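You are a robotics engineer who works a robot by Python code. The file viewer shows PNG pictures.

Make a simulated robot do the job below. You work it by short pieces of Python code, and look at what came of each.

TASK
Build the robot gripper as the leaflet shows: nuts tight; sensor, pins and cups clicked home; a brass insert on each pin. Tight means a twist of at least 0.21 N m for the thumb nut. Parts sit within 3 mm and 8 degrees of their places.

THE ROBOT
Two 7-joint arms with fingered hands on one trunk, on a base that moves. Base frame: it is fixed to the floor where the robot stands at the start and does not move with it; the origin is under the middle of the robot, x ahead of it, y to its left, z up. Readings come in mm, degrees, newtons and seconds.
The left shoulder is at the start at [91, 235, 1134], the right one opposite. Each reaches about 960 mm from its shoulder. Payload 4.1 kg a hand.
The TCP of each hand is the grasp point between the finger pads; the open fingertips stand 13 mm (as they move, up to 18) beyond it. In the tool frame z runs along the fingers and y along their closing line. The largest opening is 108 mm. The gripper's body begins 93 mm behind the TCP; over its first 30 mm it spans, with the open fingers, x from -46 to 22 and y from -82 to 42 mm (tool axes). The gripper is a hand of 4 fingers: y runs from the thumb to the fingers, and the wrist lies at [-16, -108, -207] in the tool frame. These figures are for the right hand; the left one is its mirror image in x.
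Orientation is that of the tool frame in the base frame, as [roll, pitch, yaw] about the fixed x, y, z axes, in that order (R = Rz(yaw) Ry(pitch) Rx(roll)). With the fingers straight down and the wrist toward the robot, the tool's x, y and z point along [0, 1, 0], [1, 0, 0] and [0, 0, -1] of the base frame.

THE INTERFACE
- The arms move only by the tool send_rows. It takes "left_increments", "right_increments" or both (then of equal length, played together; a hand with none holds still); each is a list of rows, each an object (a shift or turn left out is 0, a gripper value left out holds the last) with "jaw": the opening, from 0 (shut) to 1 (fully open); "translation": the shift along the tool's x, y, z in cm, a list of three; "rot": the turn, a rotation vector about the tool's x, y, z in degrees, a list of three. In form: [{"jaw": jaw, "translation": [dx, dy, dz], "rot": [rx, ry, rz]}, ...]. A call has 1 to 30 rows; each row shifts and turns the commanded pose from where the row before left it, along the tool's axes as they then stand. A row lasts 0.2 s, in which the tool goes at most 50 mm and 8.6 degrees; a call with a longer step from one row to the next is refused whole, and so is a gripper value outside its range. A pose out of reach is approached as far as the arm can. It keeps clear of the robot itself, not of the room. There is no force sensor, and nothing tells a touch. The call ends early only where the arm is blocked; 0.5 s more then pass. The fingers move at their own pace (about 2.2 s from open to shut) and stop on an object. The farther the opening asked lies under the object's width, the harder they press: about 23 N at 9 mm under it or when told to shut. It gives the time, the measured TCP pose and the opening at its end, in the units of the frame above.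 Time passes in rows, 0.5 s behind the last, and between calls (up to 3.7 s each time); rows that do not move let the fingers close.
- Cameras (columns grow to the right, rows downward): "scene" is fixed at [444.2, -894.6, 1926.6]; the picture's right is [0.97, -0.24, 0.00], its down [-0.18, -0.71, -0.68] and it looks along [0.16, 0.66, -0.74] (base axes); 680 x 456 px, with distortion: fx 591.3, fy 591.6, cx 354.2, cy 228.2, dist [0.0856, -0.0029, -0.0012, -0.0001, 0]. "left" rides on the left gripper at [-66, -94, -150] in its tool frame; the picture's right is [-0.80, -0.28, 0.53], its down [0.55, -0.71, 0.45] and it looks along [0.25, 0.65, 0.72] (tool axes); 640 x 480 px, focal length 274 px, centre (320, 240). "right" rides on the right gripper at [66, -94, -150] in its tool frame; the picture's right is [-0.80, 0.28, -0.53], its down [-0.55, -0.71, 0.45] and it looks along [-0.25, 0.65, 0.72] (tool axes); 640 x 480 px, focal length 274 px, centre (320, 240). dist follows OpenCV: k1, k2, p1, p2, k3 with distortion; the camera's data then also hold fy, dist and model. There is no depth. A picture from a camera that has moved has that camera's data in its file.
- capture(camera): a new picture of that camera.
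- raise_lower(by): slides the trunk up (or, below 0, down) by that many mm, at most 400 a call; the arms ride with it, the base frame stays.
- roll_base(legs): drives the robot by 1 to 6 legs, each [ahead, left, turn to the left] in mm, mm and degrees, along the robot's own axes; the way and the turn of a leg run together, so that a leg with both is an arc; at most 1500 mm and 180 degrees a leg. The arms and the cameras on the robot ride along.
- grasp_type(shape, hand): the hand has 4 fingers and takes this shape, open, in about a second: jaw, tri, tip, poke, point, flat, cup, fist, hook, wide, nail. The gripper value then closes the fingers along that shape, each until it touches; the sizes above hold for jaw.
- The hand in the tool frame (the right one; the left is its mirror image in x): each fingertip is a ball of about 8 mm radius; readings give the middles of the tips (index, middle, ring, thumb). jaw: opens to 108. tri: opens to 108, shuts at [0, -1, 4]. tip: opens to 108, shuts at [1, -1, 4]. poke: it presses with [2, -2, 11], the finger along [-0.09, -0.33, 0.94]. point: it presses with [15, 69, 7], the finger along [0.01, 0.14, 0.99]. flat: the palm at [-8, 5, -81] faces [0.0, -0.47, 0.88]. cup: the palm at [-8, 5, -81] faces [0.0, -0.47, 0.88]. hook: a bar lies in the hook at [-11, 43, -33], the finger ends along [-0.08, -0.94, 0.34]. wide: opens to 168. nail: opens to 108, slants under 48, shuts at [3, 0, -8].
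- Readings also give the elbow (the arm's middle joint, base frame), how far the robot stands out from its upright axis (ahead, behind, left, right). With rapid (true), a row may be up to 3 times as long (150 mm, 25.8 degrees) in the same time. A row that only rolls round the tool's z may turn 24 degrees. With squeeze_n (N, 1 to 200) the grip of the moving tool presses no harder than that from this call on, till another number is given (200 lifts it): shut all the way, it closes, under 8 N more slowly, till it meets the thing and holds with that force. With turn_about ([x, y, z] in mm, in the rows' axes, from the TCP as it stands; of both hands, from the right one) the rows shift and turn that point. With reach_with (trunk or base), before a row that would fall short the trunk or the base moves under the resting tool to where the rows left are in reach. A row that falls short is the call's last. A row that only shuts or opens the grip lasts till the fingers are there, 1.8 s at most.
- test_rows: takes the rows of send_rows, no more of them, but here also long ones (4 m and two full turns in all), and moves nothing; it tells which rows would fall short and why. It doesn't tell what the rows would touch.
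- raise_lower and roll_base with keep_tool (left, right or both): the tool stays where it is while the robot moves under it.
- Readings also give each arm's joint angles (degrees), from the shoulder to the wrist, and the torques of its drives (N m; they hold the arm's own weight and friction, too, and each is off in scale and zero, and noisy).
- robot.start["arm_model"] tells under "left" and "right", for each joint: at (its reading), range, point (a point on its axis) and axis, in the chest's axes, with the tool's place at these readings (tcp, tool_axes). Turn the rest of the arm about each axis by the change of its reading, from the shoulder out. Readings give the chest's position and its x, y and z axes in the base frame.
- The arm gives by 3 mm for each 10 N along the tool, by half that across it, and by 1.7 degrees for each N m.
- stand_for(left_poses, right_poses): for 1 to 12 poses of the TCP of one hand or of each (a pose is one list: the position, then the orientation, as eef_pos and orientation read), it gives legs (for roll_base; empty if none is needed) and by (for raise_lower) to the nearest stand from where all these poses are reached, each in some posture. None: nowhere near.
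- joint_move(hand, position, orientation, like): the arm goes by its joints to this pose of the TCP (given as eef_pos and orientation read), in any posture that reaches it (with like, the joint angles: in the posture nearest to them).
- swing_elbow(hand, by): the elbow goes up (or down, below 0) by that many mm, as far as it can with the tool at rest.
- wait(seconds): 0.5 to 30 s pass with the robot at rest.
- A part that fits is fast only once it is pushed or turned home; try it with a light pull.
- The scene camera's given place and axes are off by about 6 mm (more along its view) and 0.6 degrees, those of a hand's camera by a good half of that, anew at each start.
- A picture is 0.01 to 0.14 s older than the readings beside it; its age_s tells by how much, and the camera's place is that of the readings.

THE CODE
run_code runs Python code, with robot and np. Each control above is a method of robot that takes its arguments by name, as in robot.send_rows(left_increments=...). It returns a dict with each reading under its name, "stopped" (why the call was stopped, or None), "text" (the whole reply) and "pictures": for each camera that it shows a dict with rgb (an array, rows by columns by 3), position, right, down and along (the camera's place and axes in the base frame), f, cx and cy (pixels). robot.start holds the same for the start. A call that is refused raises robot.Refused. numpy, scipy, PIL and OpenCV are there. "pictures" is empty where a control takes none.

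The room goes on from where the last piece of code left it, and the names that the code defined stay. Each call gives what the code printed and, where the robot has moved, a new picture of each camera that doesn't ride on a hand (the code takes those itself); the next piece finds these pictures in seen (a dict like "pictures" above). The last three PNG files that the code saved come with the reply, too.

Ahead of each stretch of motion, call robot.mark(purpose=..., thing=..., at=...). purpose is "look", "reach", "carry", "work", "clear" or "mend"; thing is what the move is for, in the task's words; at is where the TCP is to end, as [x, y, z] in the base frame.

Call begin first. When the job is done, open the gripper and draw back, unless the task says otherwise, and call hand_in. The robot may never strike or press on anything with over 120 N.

Request:
begin()

```text
The code runs in /workdir/runs/start0.
t: 0.0
left_eef_pos: [582.8, 166.4, 1129.1]
left_orientation: [-179.9, 0.0, 90.0]
left_width: 107.5
left_shape: jaw
left_fingertips: [[-9.0, 60.8, 3.9], [9.8, 62.0, 3.9], [27.3, 61.7, 0.7], [7.5, -61.3, 1.0]]
left_joint angles: [74.8, 53.9, -33.9, 127.6, 69.9, -112.7, 75.1]
left_joint torques: [20.62, 7.68, 7.69, -2.25, -1.34, 0.19, 0.15]
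left_elbow: [402.6, 457.7, 1139.1]
right_eef_pos: [524.6, -314.8, 1131.3]
right_orientation: [-179.9, 0.0, 90.0]
right_width: 107.7
right_shape: jaw
right_fingertips: [[9.0, 61.5, 3.6], [-9.8, 61.7, 3.8], [-27.3, 62.6, -0.4], [-7.1, -60.9, 1.7]]
right_joint angles: [64.5, 83.3, -23.3, 112.3, -96.6, 95.1, -137.2]
right_joint torques: [15.14, 8.46, 8.62, -2.65, 0.34, -0.65, 0.23]
right_elbow: [250.8, -580.1, 1190.1]
trunk travel left (down, up): [-625.0, 315.0]
robot x, y, heading: [3.8, 3.3, -0.1]
stands out: [664.0, 289.0, 536.0, 657.0]
chest position: [4.5, -1.4, 1117.9]
chest axes: [[1.0, 0.0, -0.0038], [0.0, 1.0, 0.0007], [0.0038, -0.0007, 1.0]]
at 0 s; pictures: scene
```

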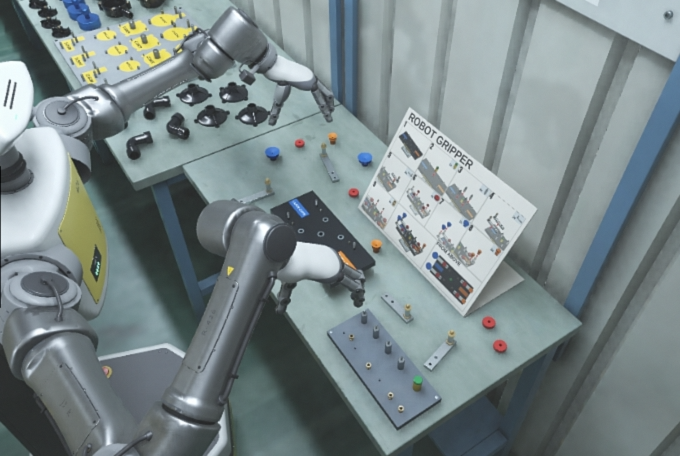

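```python
from PIL import Image
import cv2
print(robot.start.keys())
print(robot.start['arm_model'])
def save(p,name,s=1,box=None):
    im=Image.fromarray(p['rgb'])
    if box: im=im.crop(box)
    if s!=1: im=im.resize((int(im.width*s),int(im.height*s)),Image.LANCZOS)
    im.save(name)
P={}
for c in ['left','right','scene']:
    r=robot.capture(camera=c)
    P[c]=r['pictures'][c]
    print({k:v for k,v in P[c].items() if k!='rgb'})
save(P['left'],'l.png',2);save(P['right'],'r.png',2);save(P['scene'],'s.png',3,(230,90,600,450))
```

```text
dict_keys(['stopped', 'text', 't', 'left_eef_pos', 'left_orientation', 'left_width', 'left_shape', 'left_fingertips', 'left_joint angles', 'left_joint torques', 'left_elbow', 'right_eef_pos', 'right_orientation', 'right_width', 'right_shape', 'right_fingertips', 'right_joint angles', 'right_joint torques', 'right_elbow', 'trunk travel left (down, up)', 'robot x, y, heading', 'stands out', 'chest position', 'chest axes', 'pictures', 'arm_model'])
{'left': {'at': [74.79, 53.87, -33.9, 127.58, 69.86, -112.7, 75.14], 'range': [[-66.0, 170.0], [-23.0, 147.0], [-147.0, 147.0], [2.0, 144.0], [-164.0, 164.0], [-115.0, 115.0], [-172.0, 172.0]], 'point': [[65.7, 166.5, 0.4], [86.7, 235.3, 15.8], [175.6, 308.0, 13.3], [399.9, 457.5, 24.8], [424.7, 366.9, 82.5], [464.4, 183.5, 221.9], [497.8, 183.5, 178.2]], 'axis': [[0.0011, -0.9556, -0.2948], [0.2588, -0.2845, 0.9231], [-0.774, -0.6328, 0.022], [0.3353, -0.439, -0.8336], [0.0464, 0.8914, -0.4509], [-0.768, -0.2568, -0.5867], [-0.6072, 0.0005, 0.7946]], 'slides': [False, False, False, False, False, False, False], 'tcp': [574.0, 167.2, 15.7], 'tool_axes': [[0.0001, 1.0, -0.0006], [1.0, -0.0001, 0.0067], [0.0067, -0.0006, -1.0]]}, 'right': {'at': [64.47, 83.27, -23.28, 112.34, -96.56, 95.09, -137.2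], 'range': [[-66.0, 170.0], [-23.0, 147.0], [-147.0, 147.0], [2.0, 144.0], [-164.0, 164.0], [-115.0, 115.0], [-172.0, 172.0]], 'point': [[65.7, -164.9, 0.7], [85.3, -234.8, 12.6], [127.3, -341.0, 24.7], [247.9, -577.8, 71.8], [322.8, -529.0, 136.3], [405.9, -329.1, 224.6], [439.3, -329.1, 180.9]], 'axis': [[-0.0011, -0.9551, 0.2962], [-0.4277, -0.2673, -0.8635], [0.3654, -0.9249, 0.1053], [-0.5905, -0.1429, 0.7943], [0.5267, 0.6776, 0.5134], [-0.5401, 0.7331, -0.4135], [0.6071, -0.0009, -0.7946]], 'slides': [False, False, False, False, False, False, False], 'tcp': [515.5, -313.1, 18.3], 'tool_axes': [[-0.0002, 1.0, -0.0013], [1.0, 0.0002, 0.0067], [0.0067, -0.0013, -1.0]]}}
{'position': array([ 490.1,  100.3, 1279.3]), 'right': array([-0.284 , -0.7974, -0.5323]), 'down': array([-0.7076,  0.5491, -0.4449]), 'along': array([ 0.6471,  0.2503, -0.7202]), 'f': 273.6, 'cx': 320.0, 'cy': 240.0, 'age_s': 0.018}
{'position': array([ 429.6, -247.3, 1281.1]), 'right': array([ 0.2839, -0.798 ,  0.5317]), 'down': array([-0.7053, -0.5494, -0.4481]), 'along': array([ 0.6497, -0.2478, -0.7187]), 'f': 273.6, 'cx': 320.0, 'cy': 240.0, 'age_s': 0.049}
{'position': array([ 444.2, -894.6, 1926.6]), 'right': array([ 0.9698, -0.2441,  0.    ]), 'down': array([-0.18  , -0.715 , -0.6756]), 'along': array([ 0.1649,  0.6551, -0.7373]), 'f': 591.3, 'cx': 354.2, 'cy': 228.2, 'fy': 591.6, 'dist': array([ 0.0856, -0.0029, -0.0012, -0.0001,  0.    ]), 'model': 'radial', 'age_s': 0.078}
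at 0 s; pictures: l.png, r.png, s.png
```

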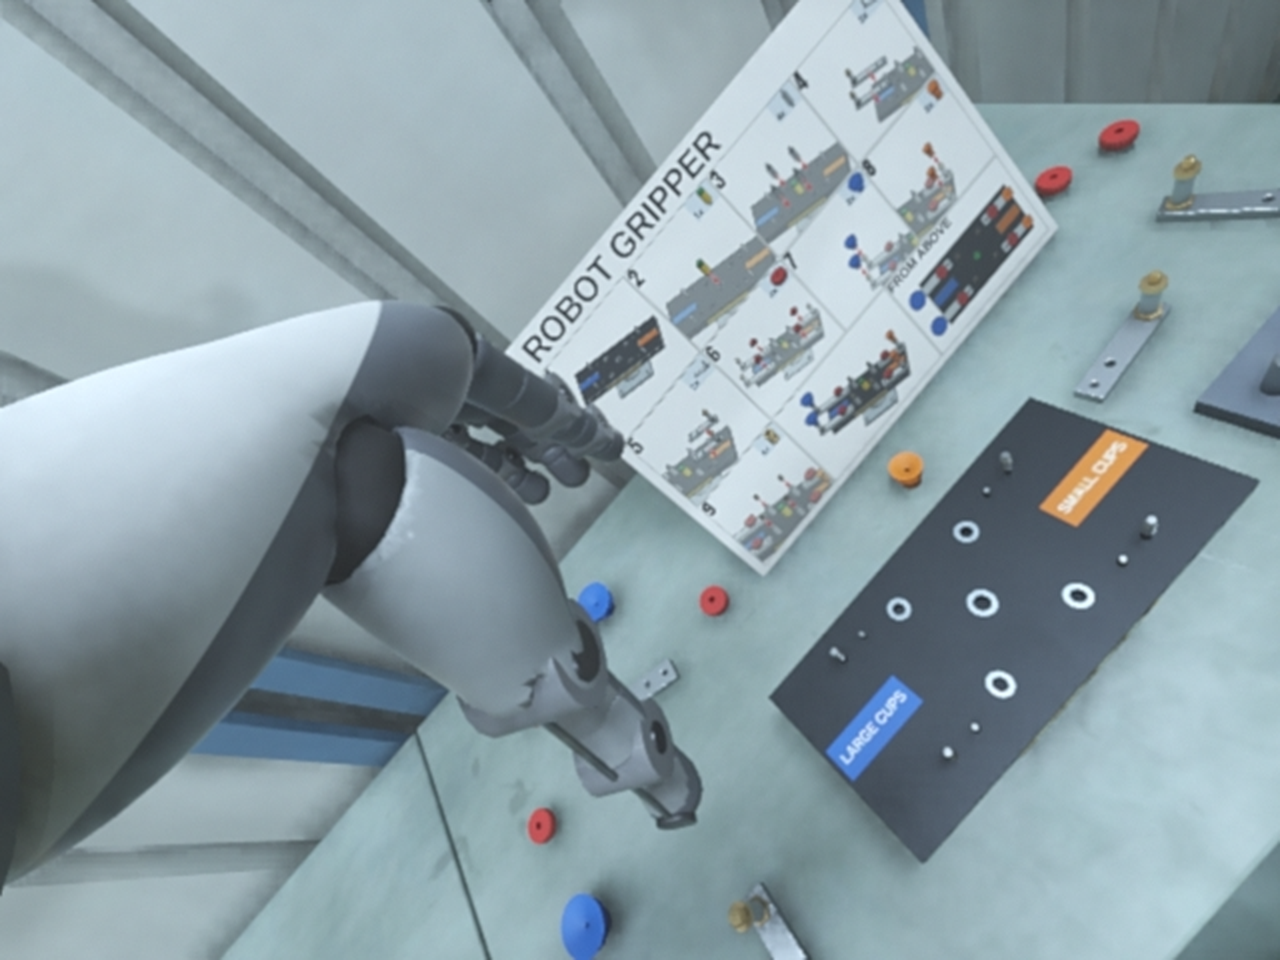

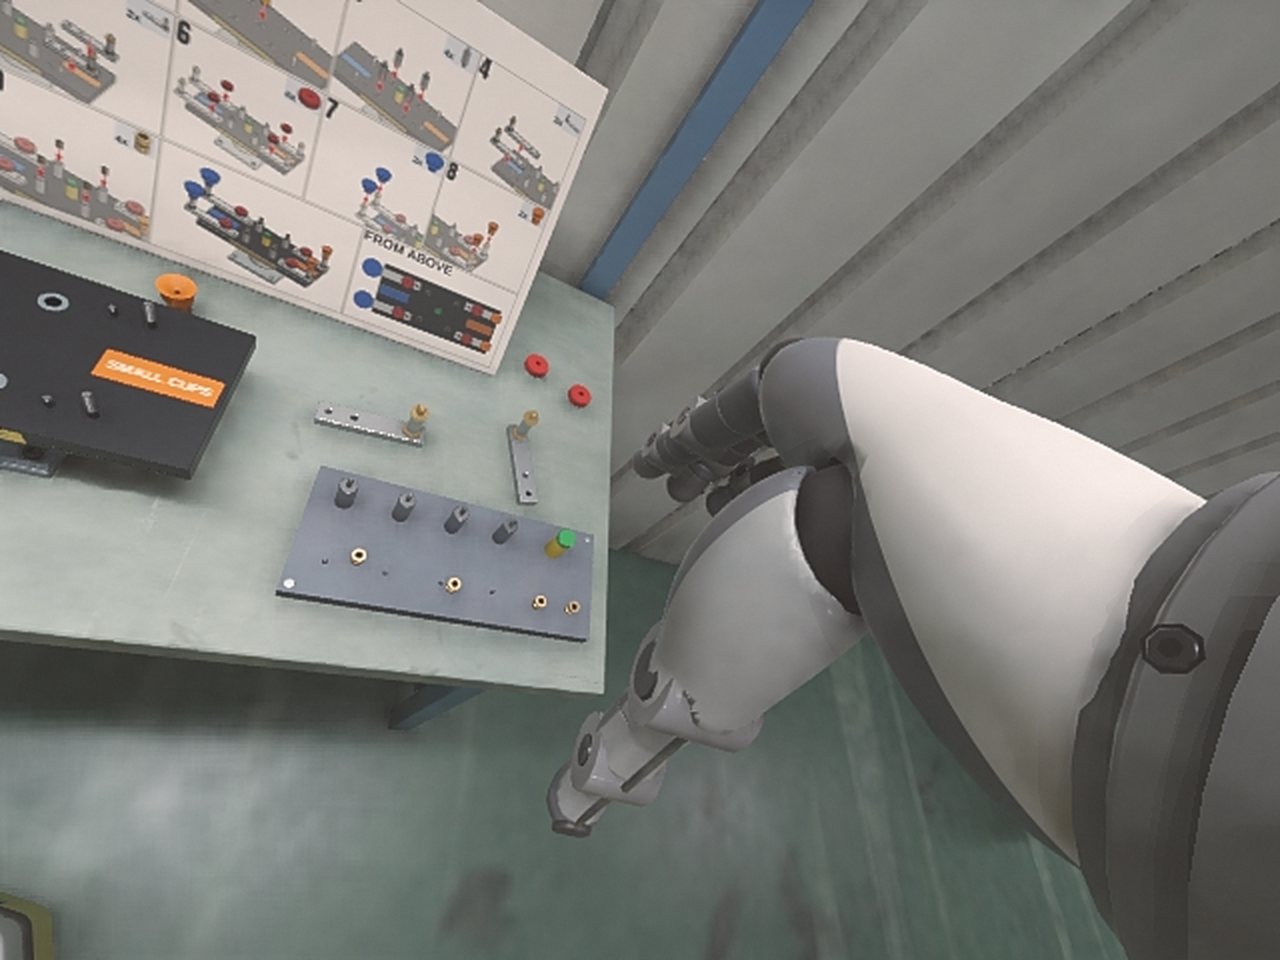

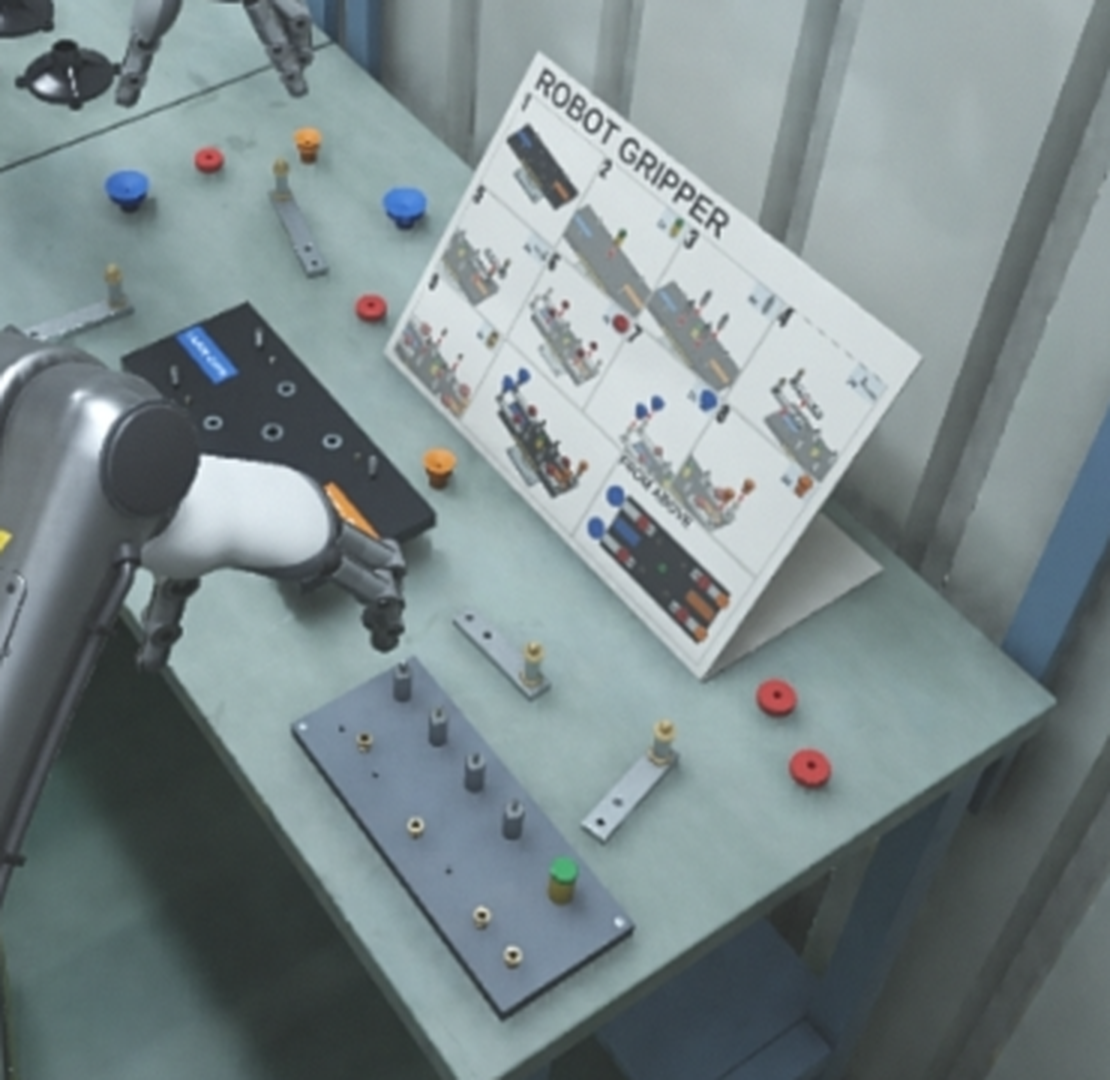

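```python
from scipy.spatial.transform import Rotation as Rot
from scipy.optimize import least_squares
np.set_printoptions(precision=2,suppress=True,linewidth=160)
def cap(c,n=4):
    ps=[robot.capture(camera=c)['pictures'][c] for i in range(n)]
    p=dict(ps[-1]); p['rgb']=np.clip(np.mean([q['rgb'].astype(float) for q in ps],0)+.5,0,255).astype(np.uint8)
    return p
def CR(p): return np.array([p['right'],p['down'],p['along']])
def proj(p,X):
    X=np.asarray(X,float); Y=(X-p['position'])@CR(p).T
    x=Y[...,0]/Y[...,2]; y=Y[...,1]/Y[...,2]
    if 'dist' in p:
        k1,k2,p1,p2,k3=p['dist']; r2=x*x+y*y; f=1+k1*r2+k2*r2*r2+k3*r2**3
        x,y=x*f+2*p1*x*y+p2*(r2+2*x*x), y*f+p1*(r2+2*y*y)+2*p2*x*y
    return np.stack([p['f']*x+p['cx'],p.get('fy',p['f'])*y+p['cy']],-1)
def ray(p,uv):
    u,v=uv
    if 'dist' in p:
        K=np.array([[p['f'],0,p['cx']],[0,p['fy'],p['cy']],[0,0,1]])
        x,y=cv2.undistortPoints(np.array([[[u,v]]],float),K,np.array(p['dist']))[0,0]
    else: x=(u-p['cx'])/p['f']; y=(v-p['cy'])/p['f']
    d=np.array([x,y,1])@CR(p); return d/np.linalg.norm(d)
def onz(p,uv,z):
    d=ray(p,uv); return p['position']+d*(z-p['position'][2])/d[2]
def tri(obs):
    A=np.zeros((3,3));b=np.zeros(3)
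    for p,uv in obs:
        d=ray(p,uv);M=np.eye(3)-np.outer(d,d);A+=M;b+=M@p['position']
    X=np.linalg.solve(A,b)
    return X,[np.round(proj(p,X)-uv,1) for p,uv in obs]
P0={c:cap(c,8) for c in ['left','right','scene']}
L,R,S=P0['left'],P0['right'],P0['scene']
def s3(x,y): return (230+x/3-.33,90+y/3-.33)
def h2(x,y): return (x/2-.25,y/2-.25)
print('leaflet BR',tri([(L,h2(1057,229)),(R,h2(495,374)),(S,s3(706,678))]))
print('leaflet TR',tri([(R,h2(607,90)),(S,s3(921,357))]))
print('leaflet BL',tri([(L,h2(763,574)),(S,s3(385,355))]))
print('nut',tri([(L,h2(1118,131)),(R,h2(579,394)),(S,s3(810,766))]))
print('nut',tri([(L,h2(1053,177)),(R,h2(537,364)),(S,s3(776,695))]))
print('orange',tri([(L,h2(906,466)),(R,h2(176,286)),(S,s3(440,460))]))
print('plate corner',tri([(L,h2(1031,399)),(R,h2(255,335)),(S,s3(435,515))]))
print('plate corner',tri([(L,h2(1259,480)),(R,h2(191,468))]))
print('plate corner',tri([(L,h2(769,697)),(S,s3(247,302))]))
print('ring',tri([(L,h2(966,531)),(R,h2(53,301)),(S,s3(332,440))]))
def warp(p,quad,W,H):
    M=cv2.getPerspectiveTransform(np.float32([[0,0],[W,0],[W,H],[0,H]]),np.float32(quad))
    return cv2.warpPerspective(p['rgb'],M,(W,H),flags=cv2.INTER_CUBIC|cv2.WARP_INVERSE_MAP)
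Image.fromarray(warp(S,[s3(539,52),s3(921,357),s3(706,678),s3(385,355)],1500,1050)).save('a.png')
```

```text
leaflet BR (array([ 875.68, -210.1 ,  800.99]), [array([-0.2,  3.6]), array([3.5, 0.8]), array([-0.2, -2.4])])
leaflet TR (array([1018.18, -150.84, 1053.53]), [array([0.6, 3.4]), array([-0. , -2.6])])
leaflet BL (array([730.96, 186.63, 791.51]), [array([2.1, 1.9]), array([ 1.5, -1.3])])
nut (array([ 918.65, -303.2 ,  812.27]), [array([0.7, 5.6]), array([3.8, 0.6]), array([ 0.7, -3.6])])
nut (array([ 918.32, -241.84,  812.57]), [array([1. , 4.9]), array([3.7, 0.5]), array([ 0.5, -3.3])])
orange (array([733.16,  30.88, 822.64]), [array([1.1, 3.2]), array([5.4, 0.7]), array([-0.3, -1.9])])
plate corner (array([704.1 , -57.19, 865.69]), [array([1.2, 3.6]), array([5.2, 1.5]), array([ 0. , -2.5])])
plate corner (array([586.72, -98.23, 874.6 ]), [array([2.1, 2.6]), array([ 2.3, -1.8])])
plate corner (array([612.47, 216.28, 854.26]), [array([1.1, 1.5]), array([ 0.9, -0.5])])
ring (array([643.25,  35.29, 865.74]), [array([1.5, 3.4]), array([6.4, 0.5]), array([-0.2, -1.5])])
at 0 s; pictures: a.png
```

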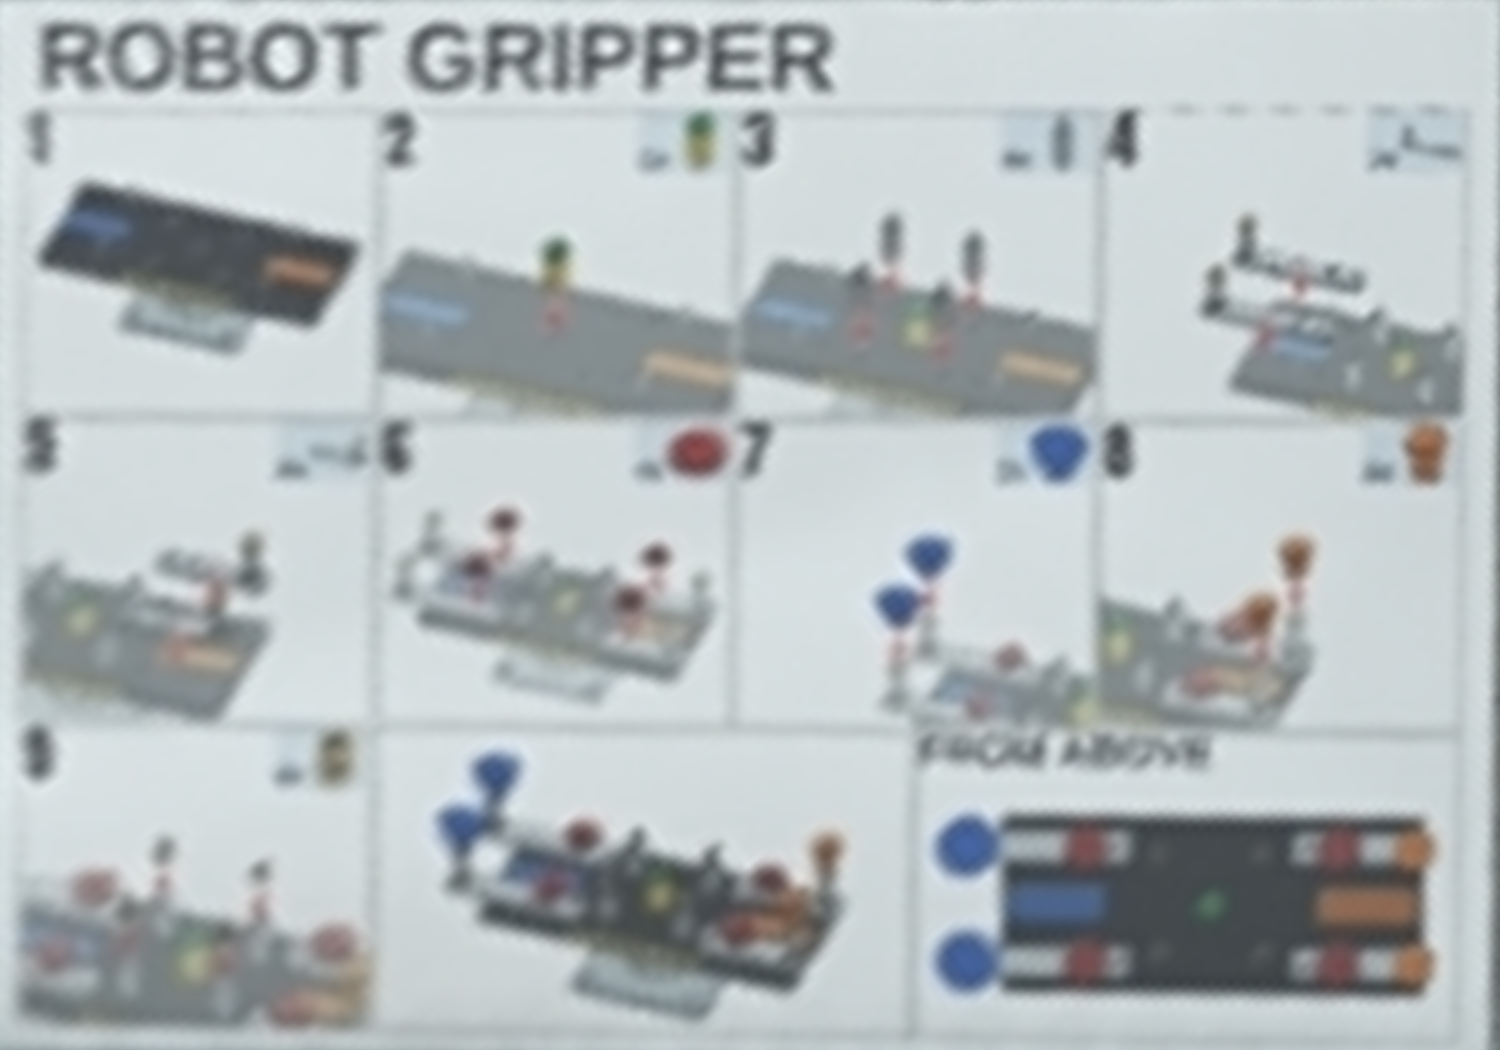

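```python
from PIL import ImageDraw
def zoom(p,box,s,name,pts=None,grid=10):
    x0,y0,x1,y1=[int(v) for v in box]
    im=Image.fromarray(p['rgb']).crop((x0,y0,x1,y1)).resize(((x1-x0)*s,(y1-y0)*s),Image.BICUBIC)
    d=ImageDraw.Draw(im)
    if grid:
        for x in range(-(-x0//grid)*grid,x1,grid):
            X=(x-x0+.5)*s; d.line([X,0,X,6],fill=(255,255,0)); d.text((X+2,6),str(x),fill=(255,255,0))
        for y in range(-(-y0//grid)*grid,y1,grid):
            Y=(y-y0+.5)*s; d.line([0,Y,6,Y],fill=(255,255,0)); d.text((8,Y-5),str(y),fill=(255,255,0))
    if pts is not None:
        for u,v in np.reshape(pts,(-1,2)):
            X=(u-x0+.5)*s;Y=(v-y0+.5)*s; d.ellipse([X-1.5,Y-1.5,X+1.5,Y+1.5],fill=(255,0,255))
    if name: im.save(name)
    return im
zoom(R,(130,170,310,330),7,'a.png')
zoom(L,(370,180,640,440),5,'b.png')
zoom(R,(0,0,310,200),5,'c.png')
```

```text
at 0 s; pictures: a.png, b.png, c.png
```

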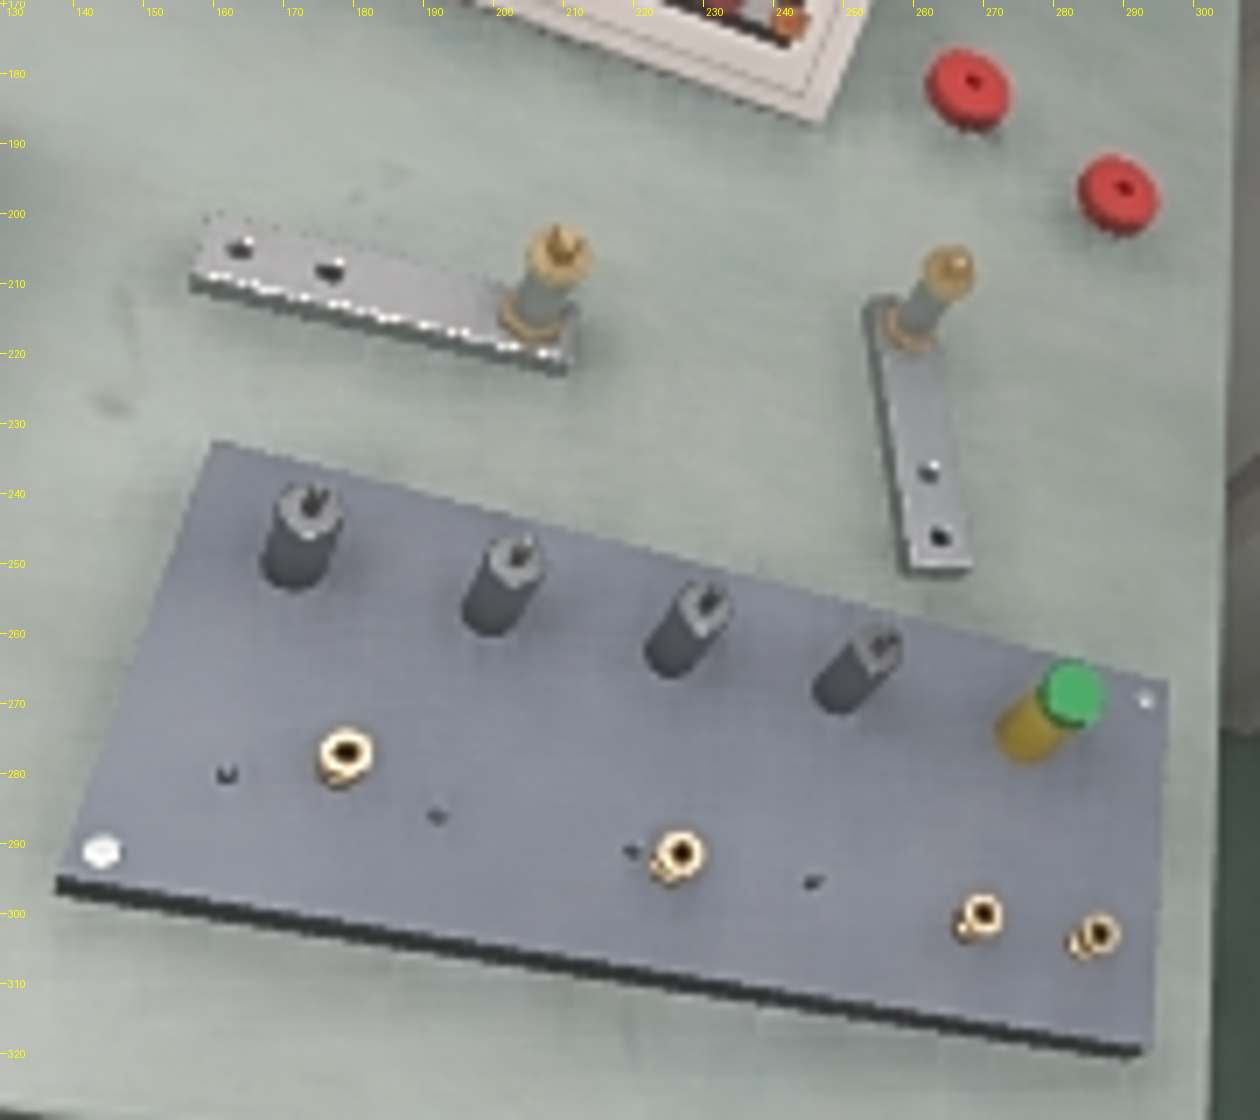

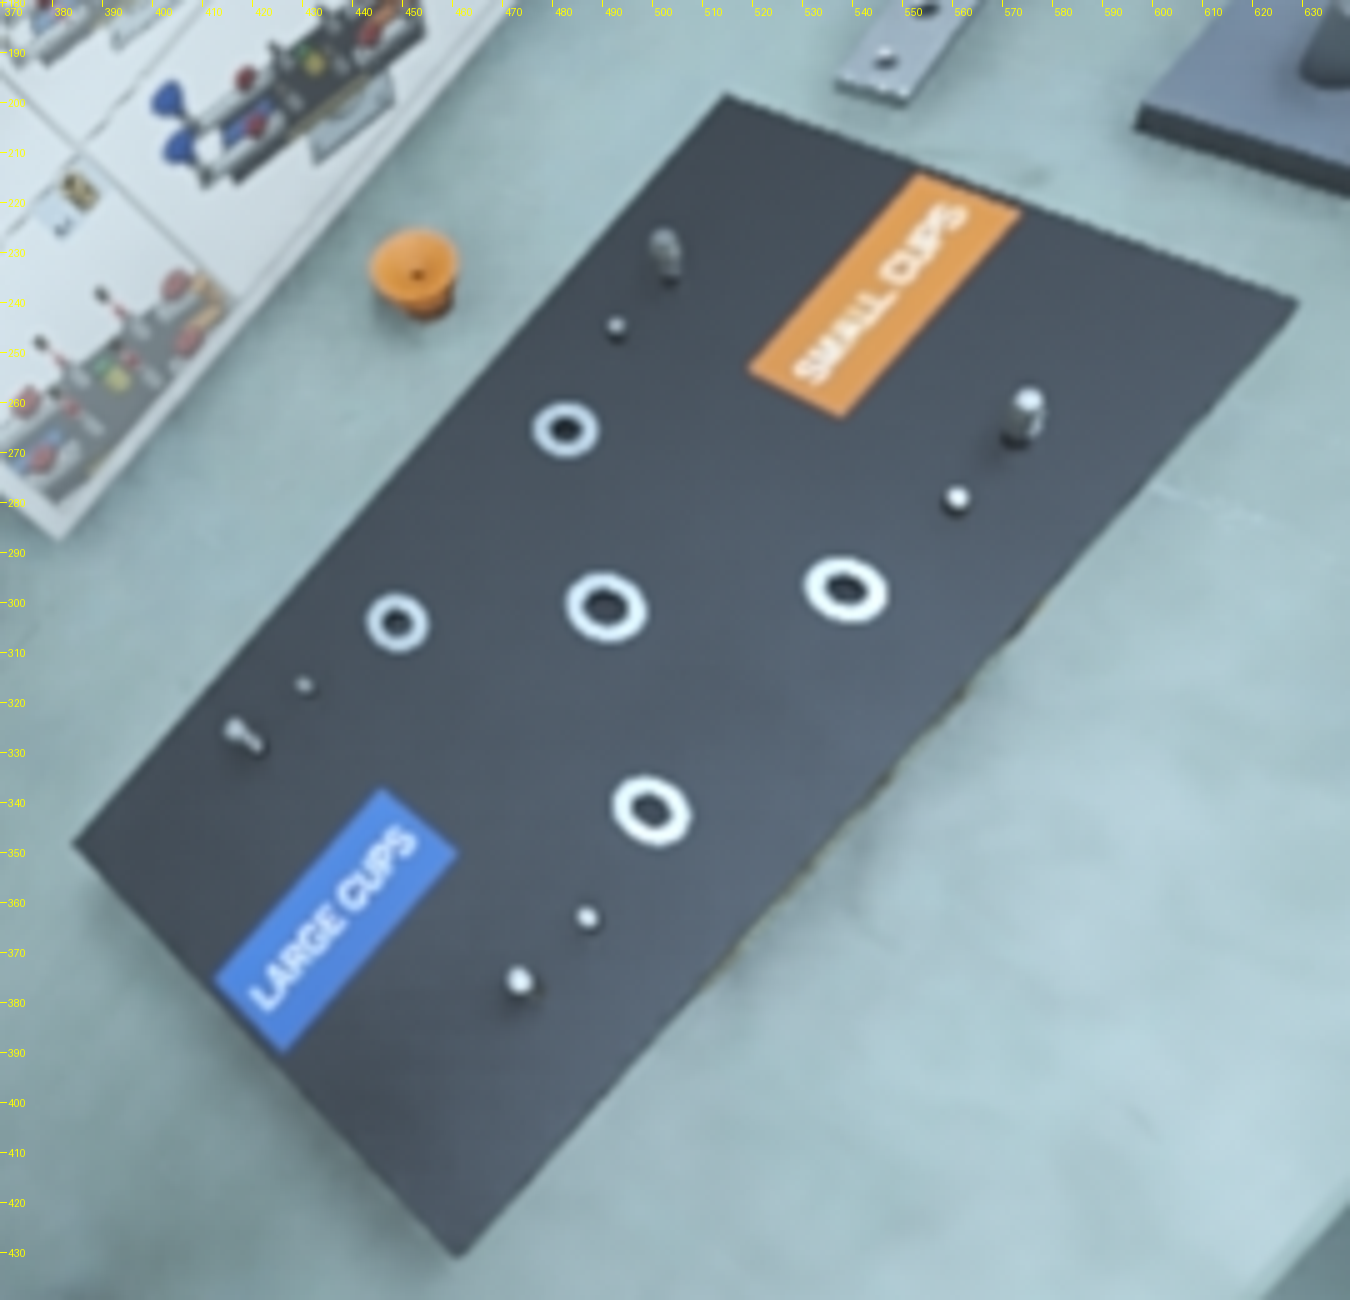

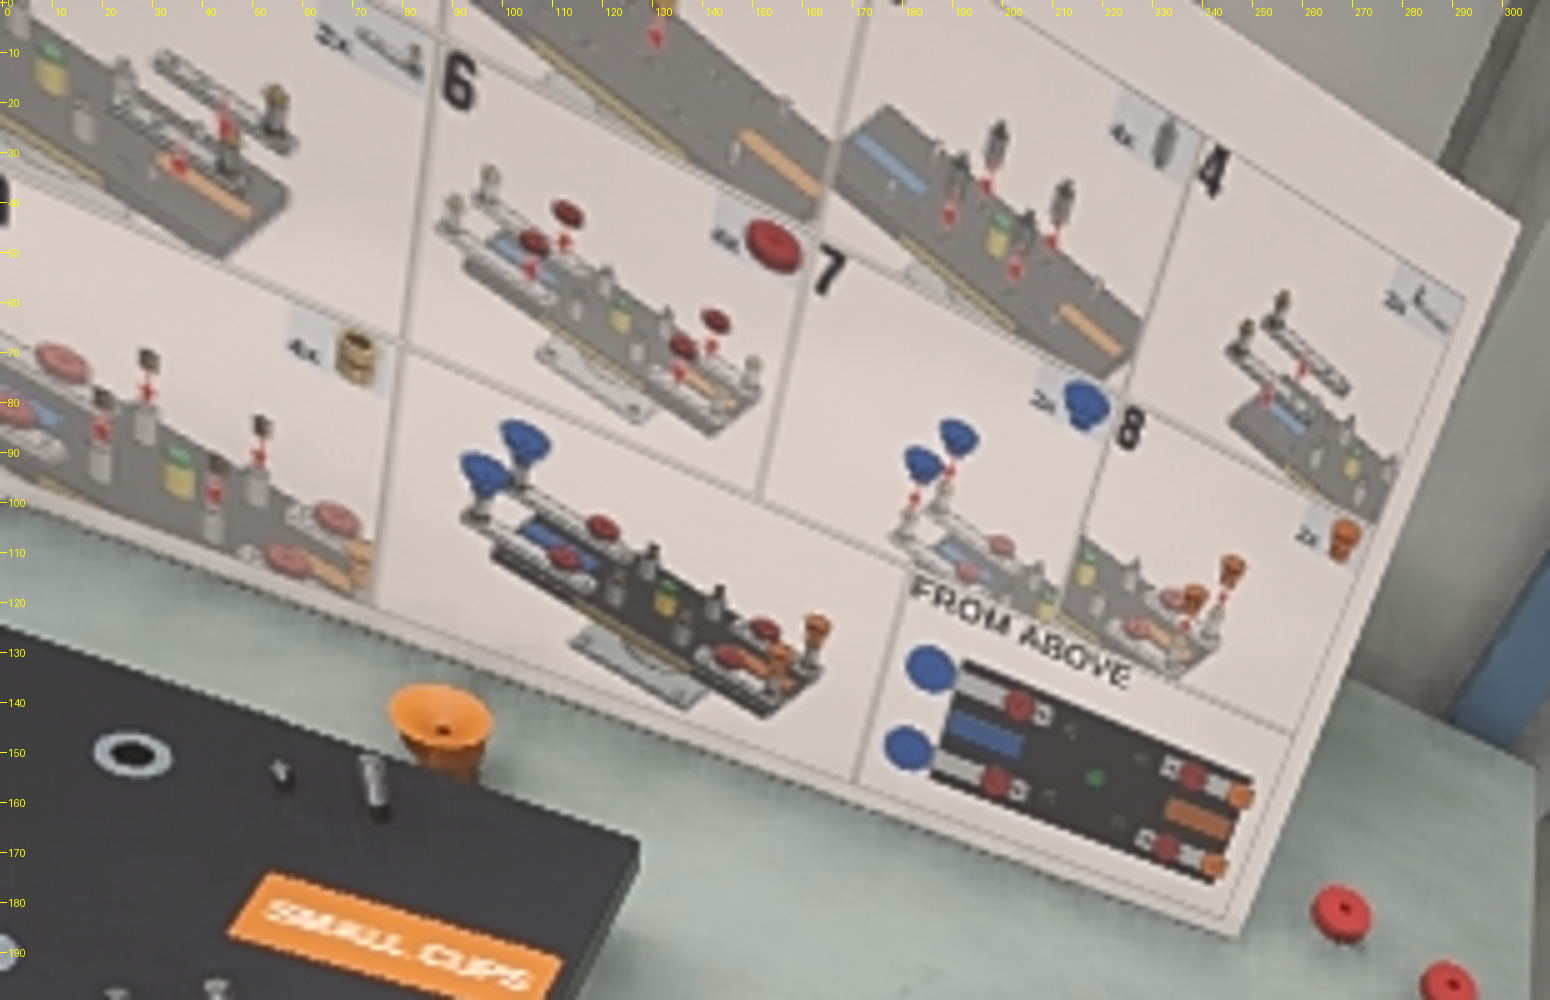

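```python
r=robot.capture(camera='left'); print({k:v for k,v in r.items() if k not in('pictures',)})
zoom(S,(230,120,400,280),8,'a.png')
zoom(S,(315,280,520,435),7,'b.png')
zoom(L,(500,40,640,230),7,'c.png')
```

```text
{'stopped': None, 'text': 'taken', 'taken': ''}
at 0 s; pictures: a.png, b.png, c.png
```

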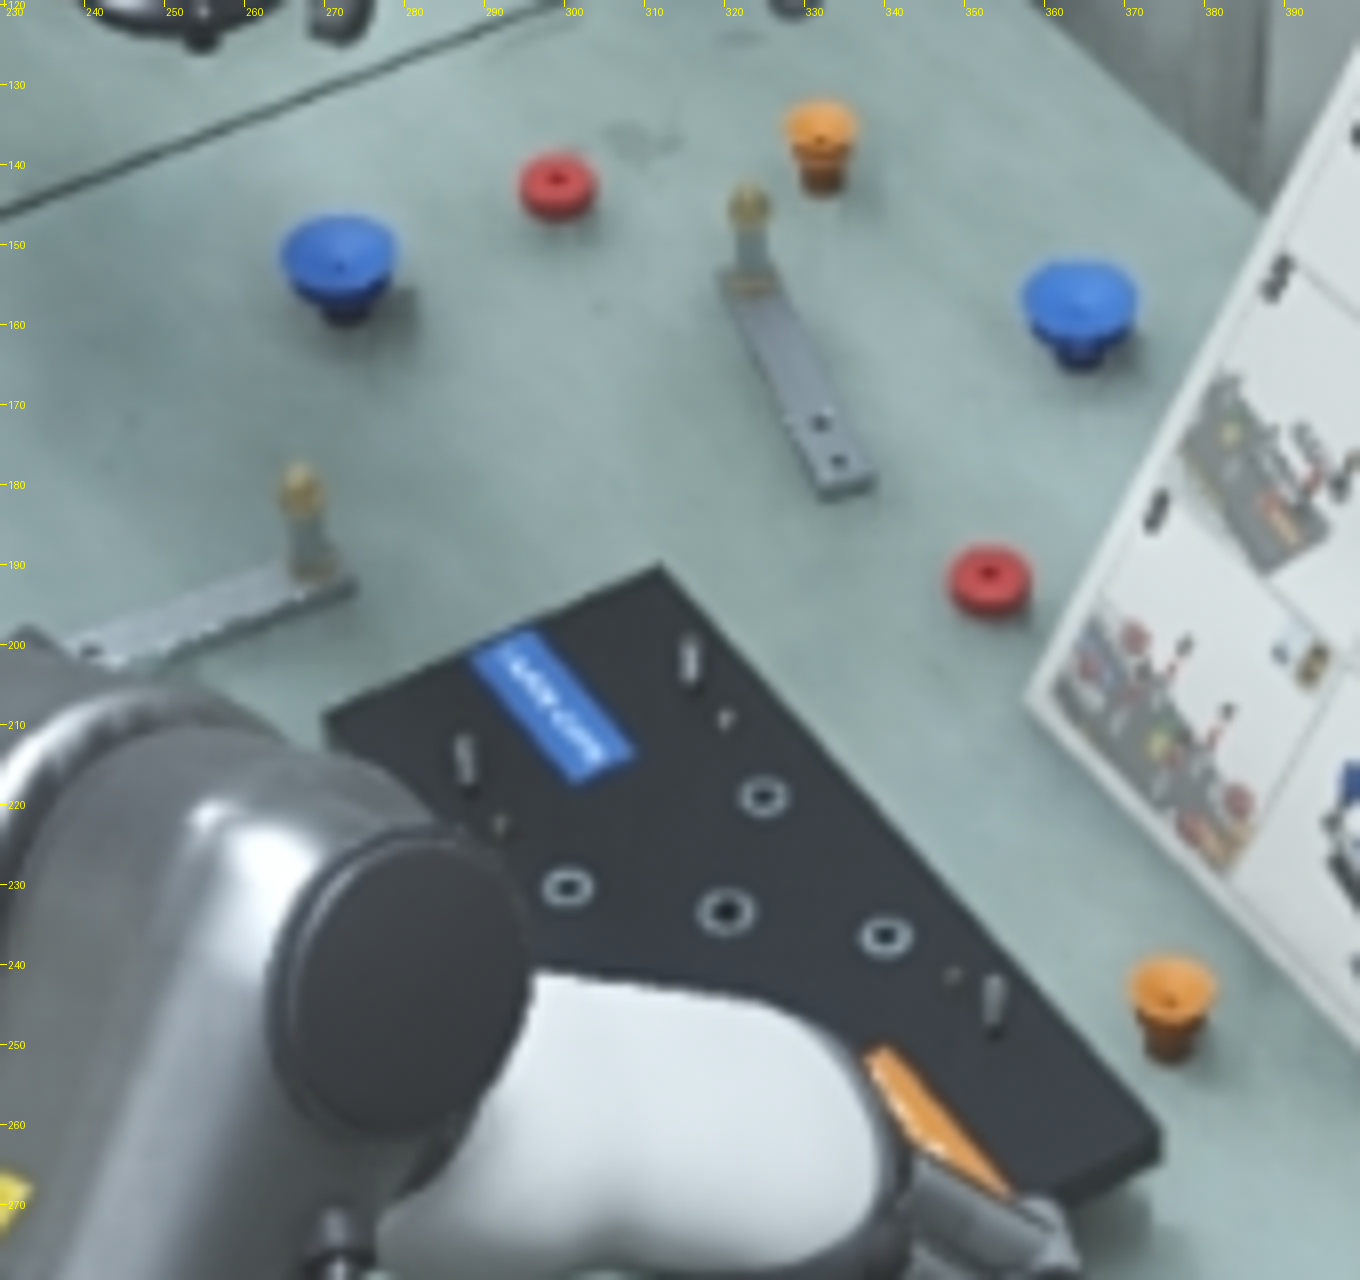

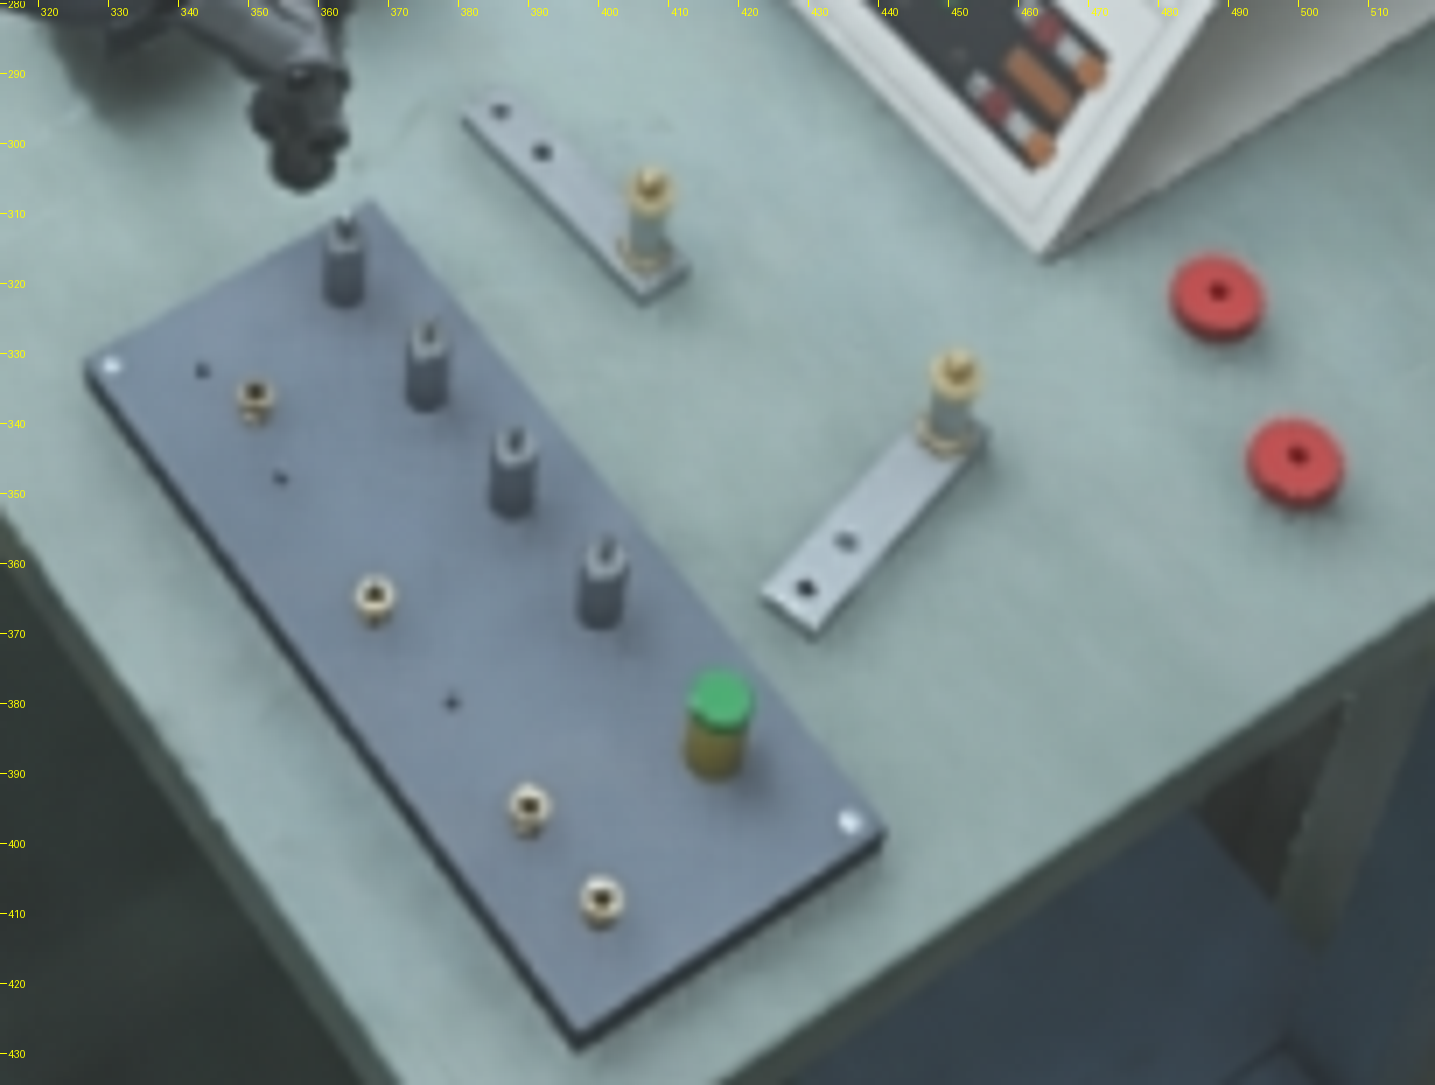

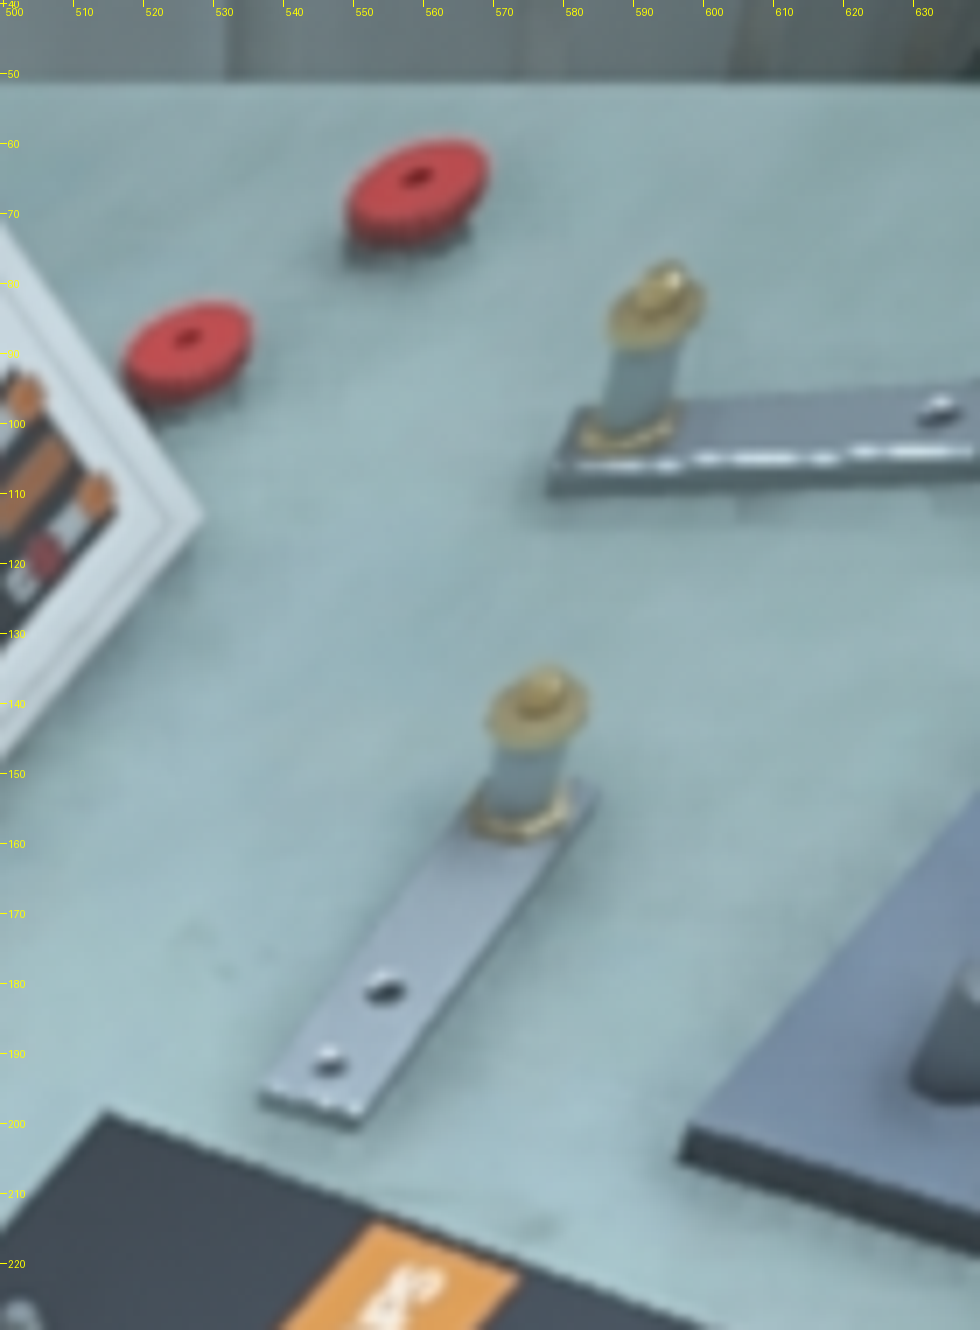

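```python
ST=dict(robot.start)
def pose(h,st=None):
    st=st or ST
    return np.array(st[h+'_eef_pos'],float), Rot.from_euler('xyz',st[h+'_orientation'],degrees=True).as_matrix()
V={}   # views
OBS={} # (view,point)->(uv,sigma)
def addview(name,p,cam):
    p=dict(p); p['cam']=cam; p['pos0']=p['position'].copy(); 
    U,_,Vt=np.linalg.svd(CR(p)); p['R0']=U@Vt
    if cam!='scene': p['tcp'],p['Rt']=pose(cam); p['st']={k:v for k,v in ST.items() if k.startswith(cam) or k.startswith('chest') or k.startswith('robot')}
    V[name]=p; return p
addview('L0',L,'left');addview('R0',R,'right');addview('S0',S,'scene')
def ob(v,org,s,d,sig=.4):
    for k,(X,Y) in d.items(): OBS[(v,k)]=(np.array([org[0]+X/s-.5,org[1]+Y/s-.5]),sig)
ob('R0',(130,170),7,dict(nR1=(973,81),nR2=(1124,188),aS1d=(240,249),aS1s=(330,271),aS2s=(929,471),aS2d=(940,538),tS1=(101,851),tS2=(1145,700),i1=(346,752),i2=(682,852),i3=(984,913),i4=(1100,933),sens=(1073,690),tA=(215,440),tB=(1169,681),tC=(1143,1044),tD=(55,876),d1=(227,775),d2=(437,817),d3=(632,852),d4=(812,882),lfBR=(823,124)))
ob('R0',(0,0),5,dict(pFR=(132,753),oc1=(443,730),pcFR=(640,843),poFI=(269,872),poNI=(227,935),poFO=(563,961)))
ob('L0',(370,180),5,dict(pFR=(566,430),pFL=(398,623),pC=(606,607),pNR=(846,590),pNL=(651,810),pcFR=(725,93),pcNR=(1301,302),pcNL=(458,1260),pcFL=(71,844),poFO=(918,172),poNO=(1023,213),poNI=(841,419),poFI=(747,370),pbFI=(382,787),pbNI=(459,852),pbNO=(283,1054),pbFO=(213,979),oc1=(418,274)))
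ob('L0',(500,40),7,dict(nR2=(417,177),nR1=(187,339),aS1s=(385,991),aS1d=(329,1066),tA=(689,1124),lfBR=(205,515)))
ob('S0',(230,120),8,dict(pFL=(763,797),pNL=(568,888),pC=(726,912),pFR=(885,936),pcFL=(660,563),pcNL=(322,716),pcFR=(1164,1132),pbFI=(636,755),pbNI=(577,787),pbNO=(470,657),pbFO=(527,628),poFI=(885,1045),oc1=(1170,999),nL1=(989,574),nL2=(557,179),bc1=(339,265),oc2=(820,140),aL1s=(821,423),aL1d=(839,461),aL2s=(92,652)))
ob('S0',(315,280),7,dict(nR1=(1218,292),nR2=(1298,456),aS1d=(501,112),aS1s=(542,152),aS2s=(846,542),aS2d=(806,588),tS1=(112,365),tS2=(849,822),i1=(255,392),i2=(375,595),i3=(529,805),i4=(602,899),sens=(721,696),tA=(371,199),tB=(887,831),tC=(578,1037),tD=(84,360),d1=(202,371),d2=(280,479),d4=(451,703),lfBR=(1043,259)))
zoom(L,(250,270,420,480),6,'a.png')
zoom(R,(0,170,140,250),8,'b.png')
for h,p in (('left',L),('right',R)):
    t,Rt=pose(h); print(Rt.T@(p['position']-t), CR(p)@Rt)
```

```text
[ -66.1   -92.96 -150.04] [[-0.8  -0.28  0.53]
 [ 0.55 -0.71  0.45]
 [ 0.25  0.65  0.72]]
[  67.5   -95.26 -149.63] [[-0.8   0.28 -0.53]
 [-0.55 -0.7   0.45]
 [-0.25  0.65  0.72]]
at 0 s; pictures: a.png, b.png
```

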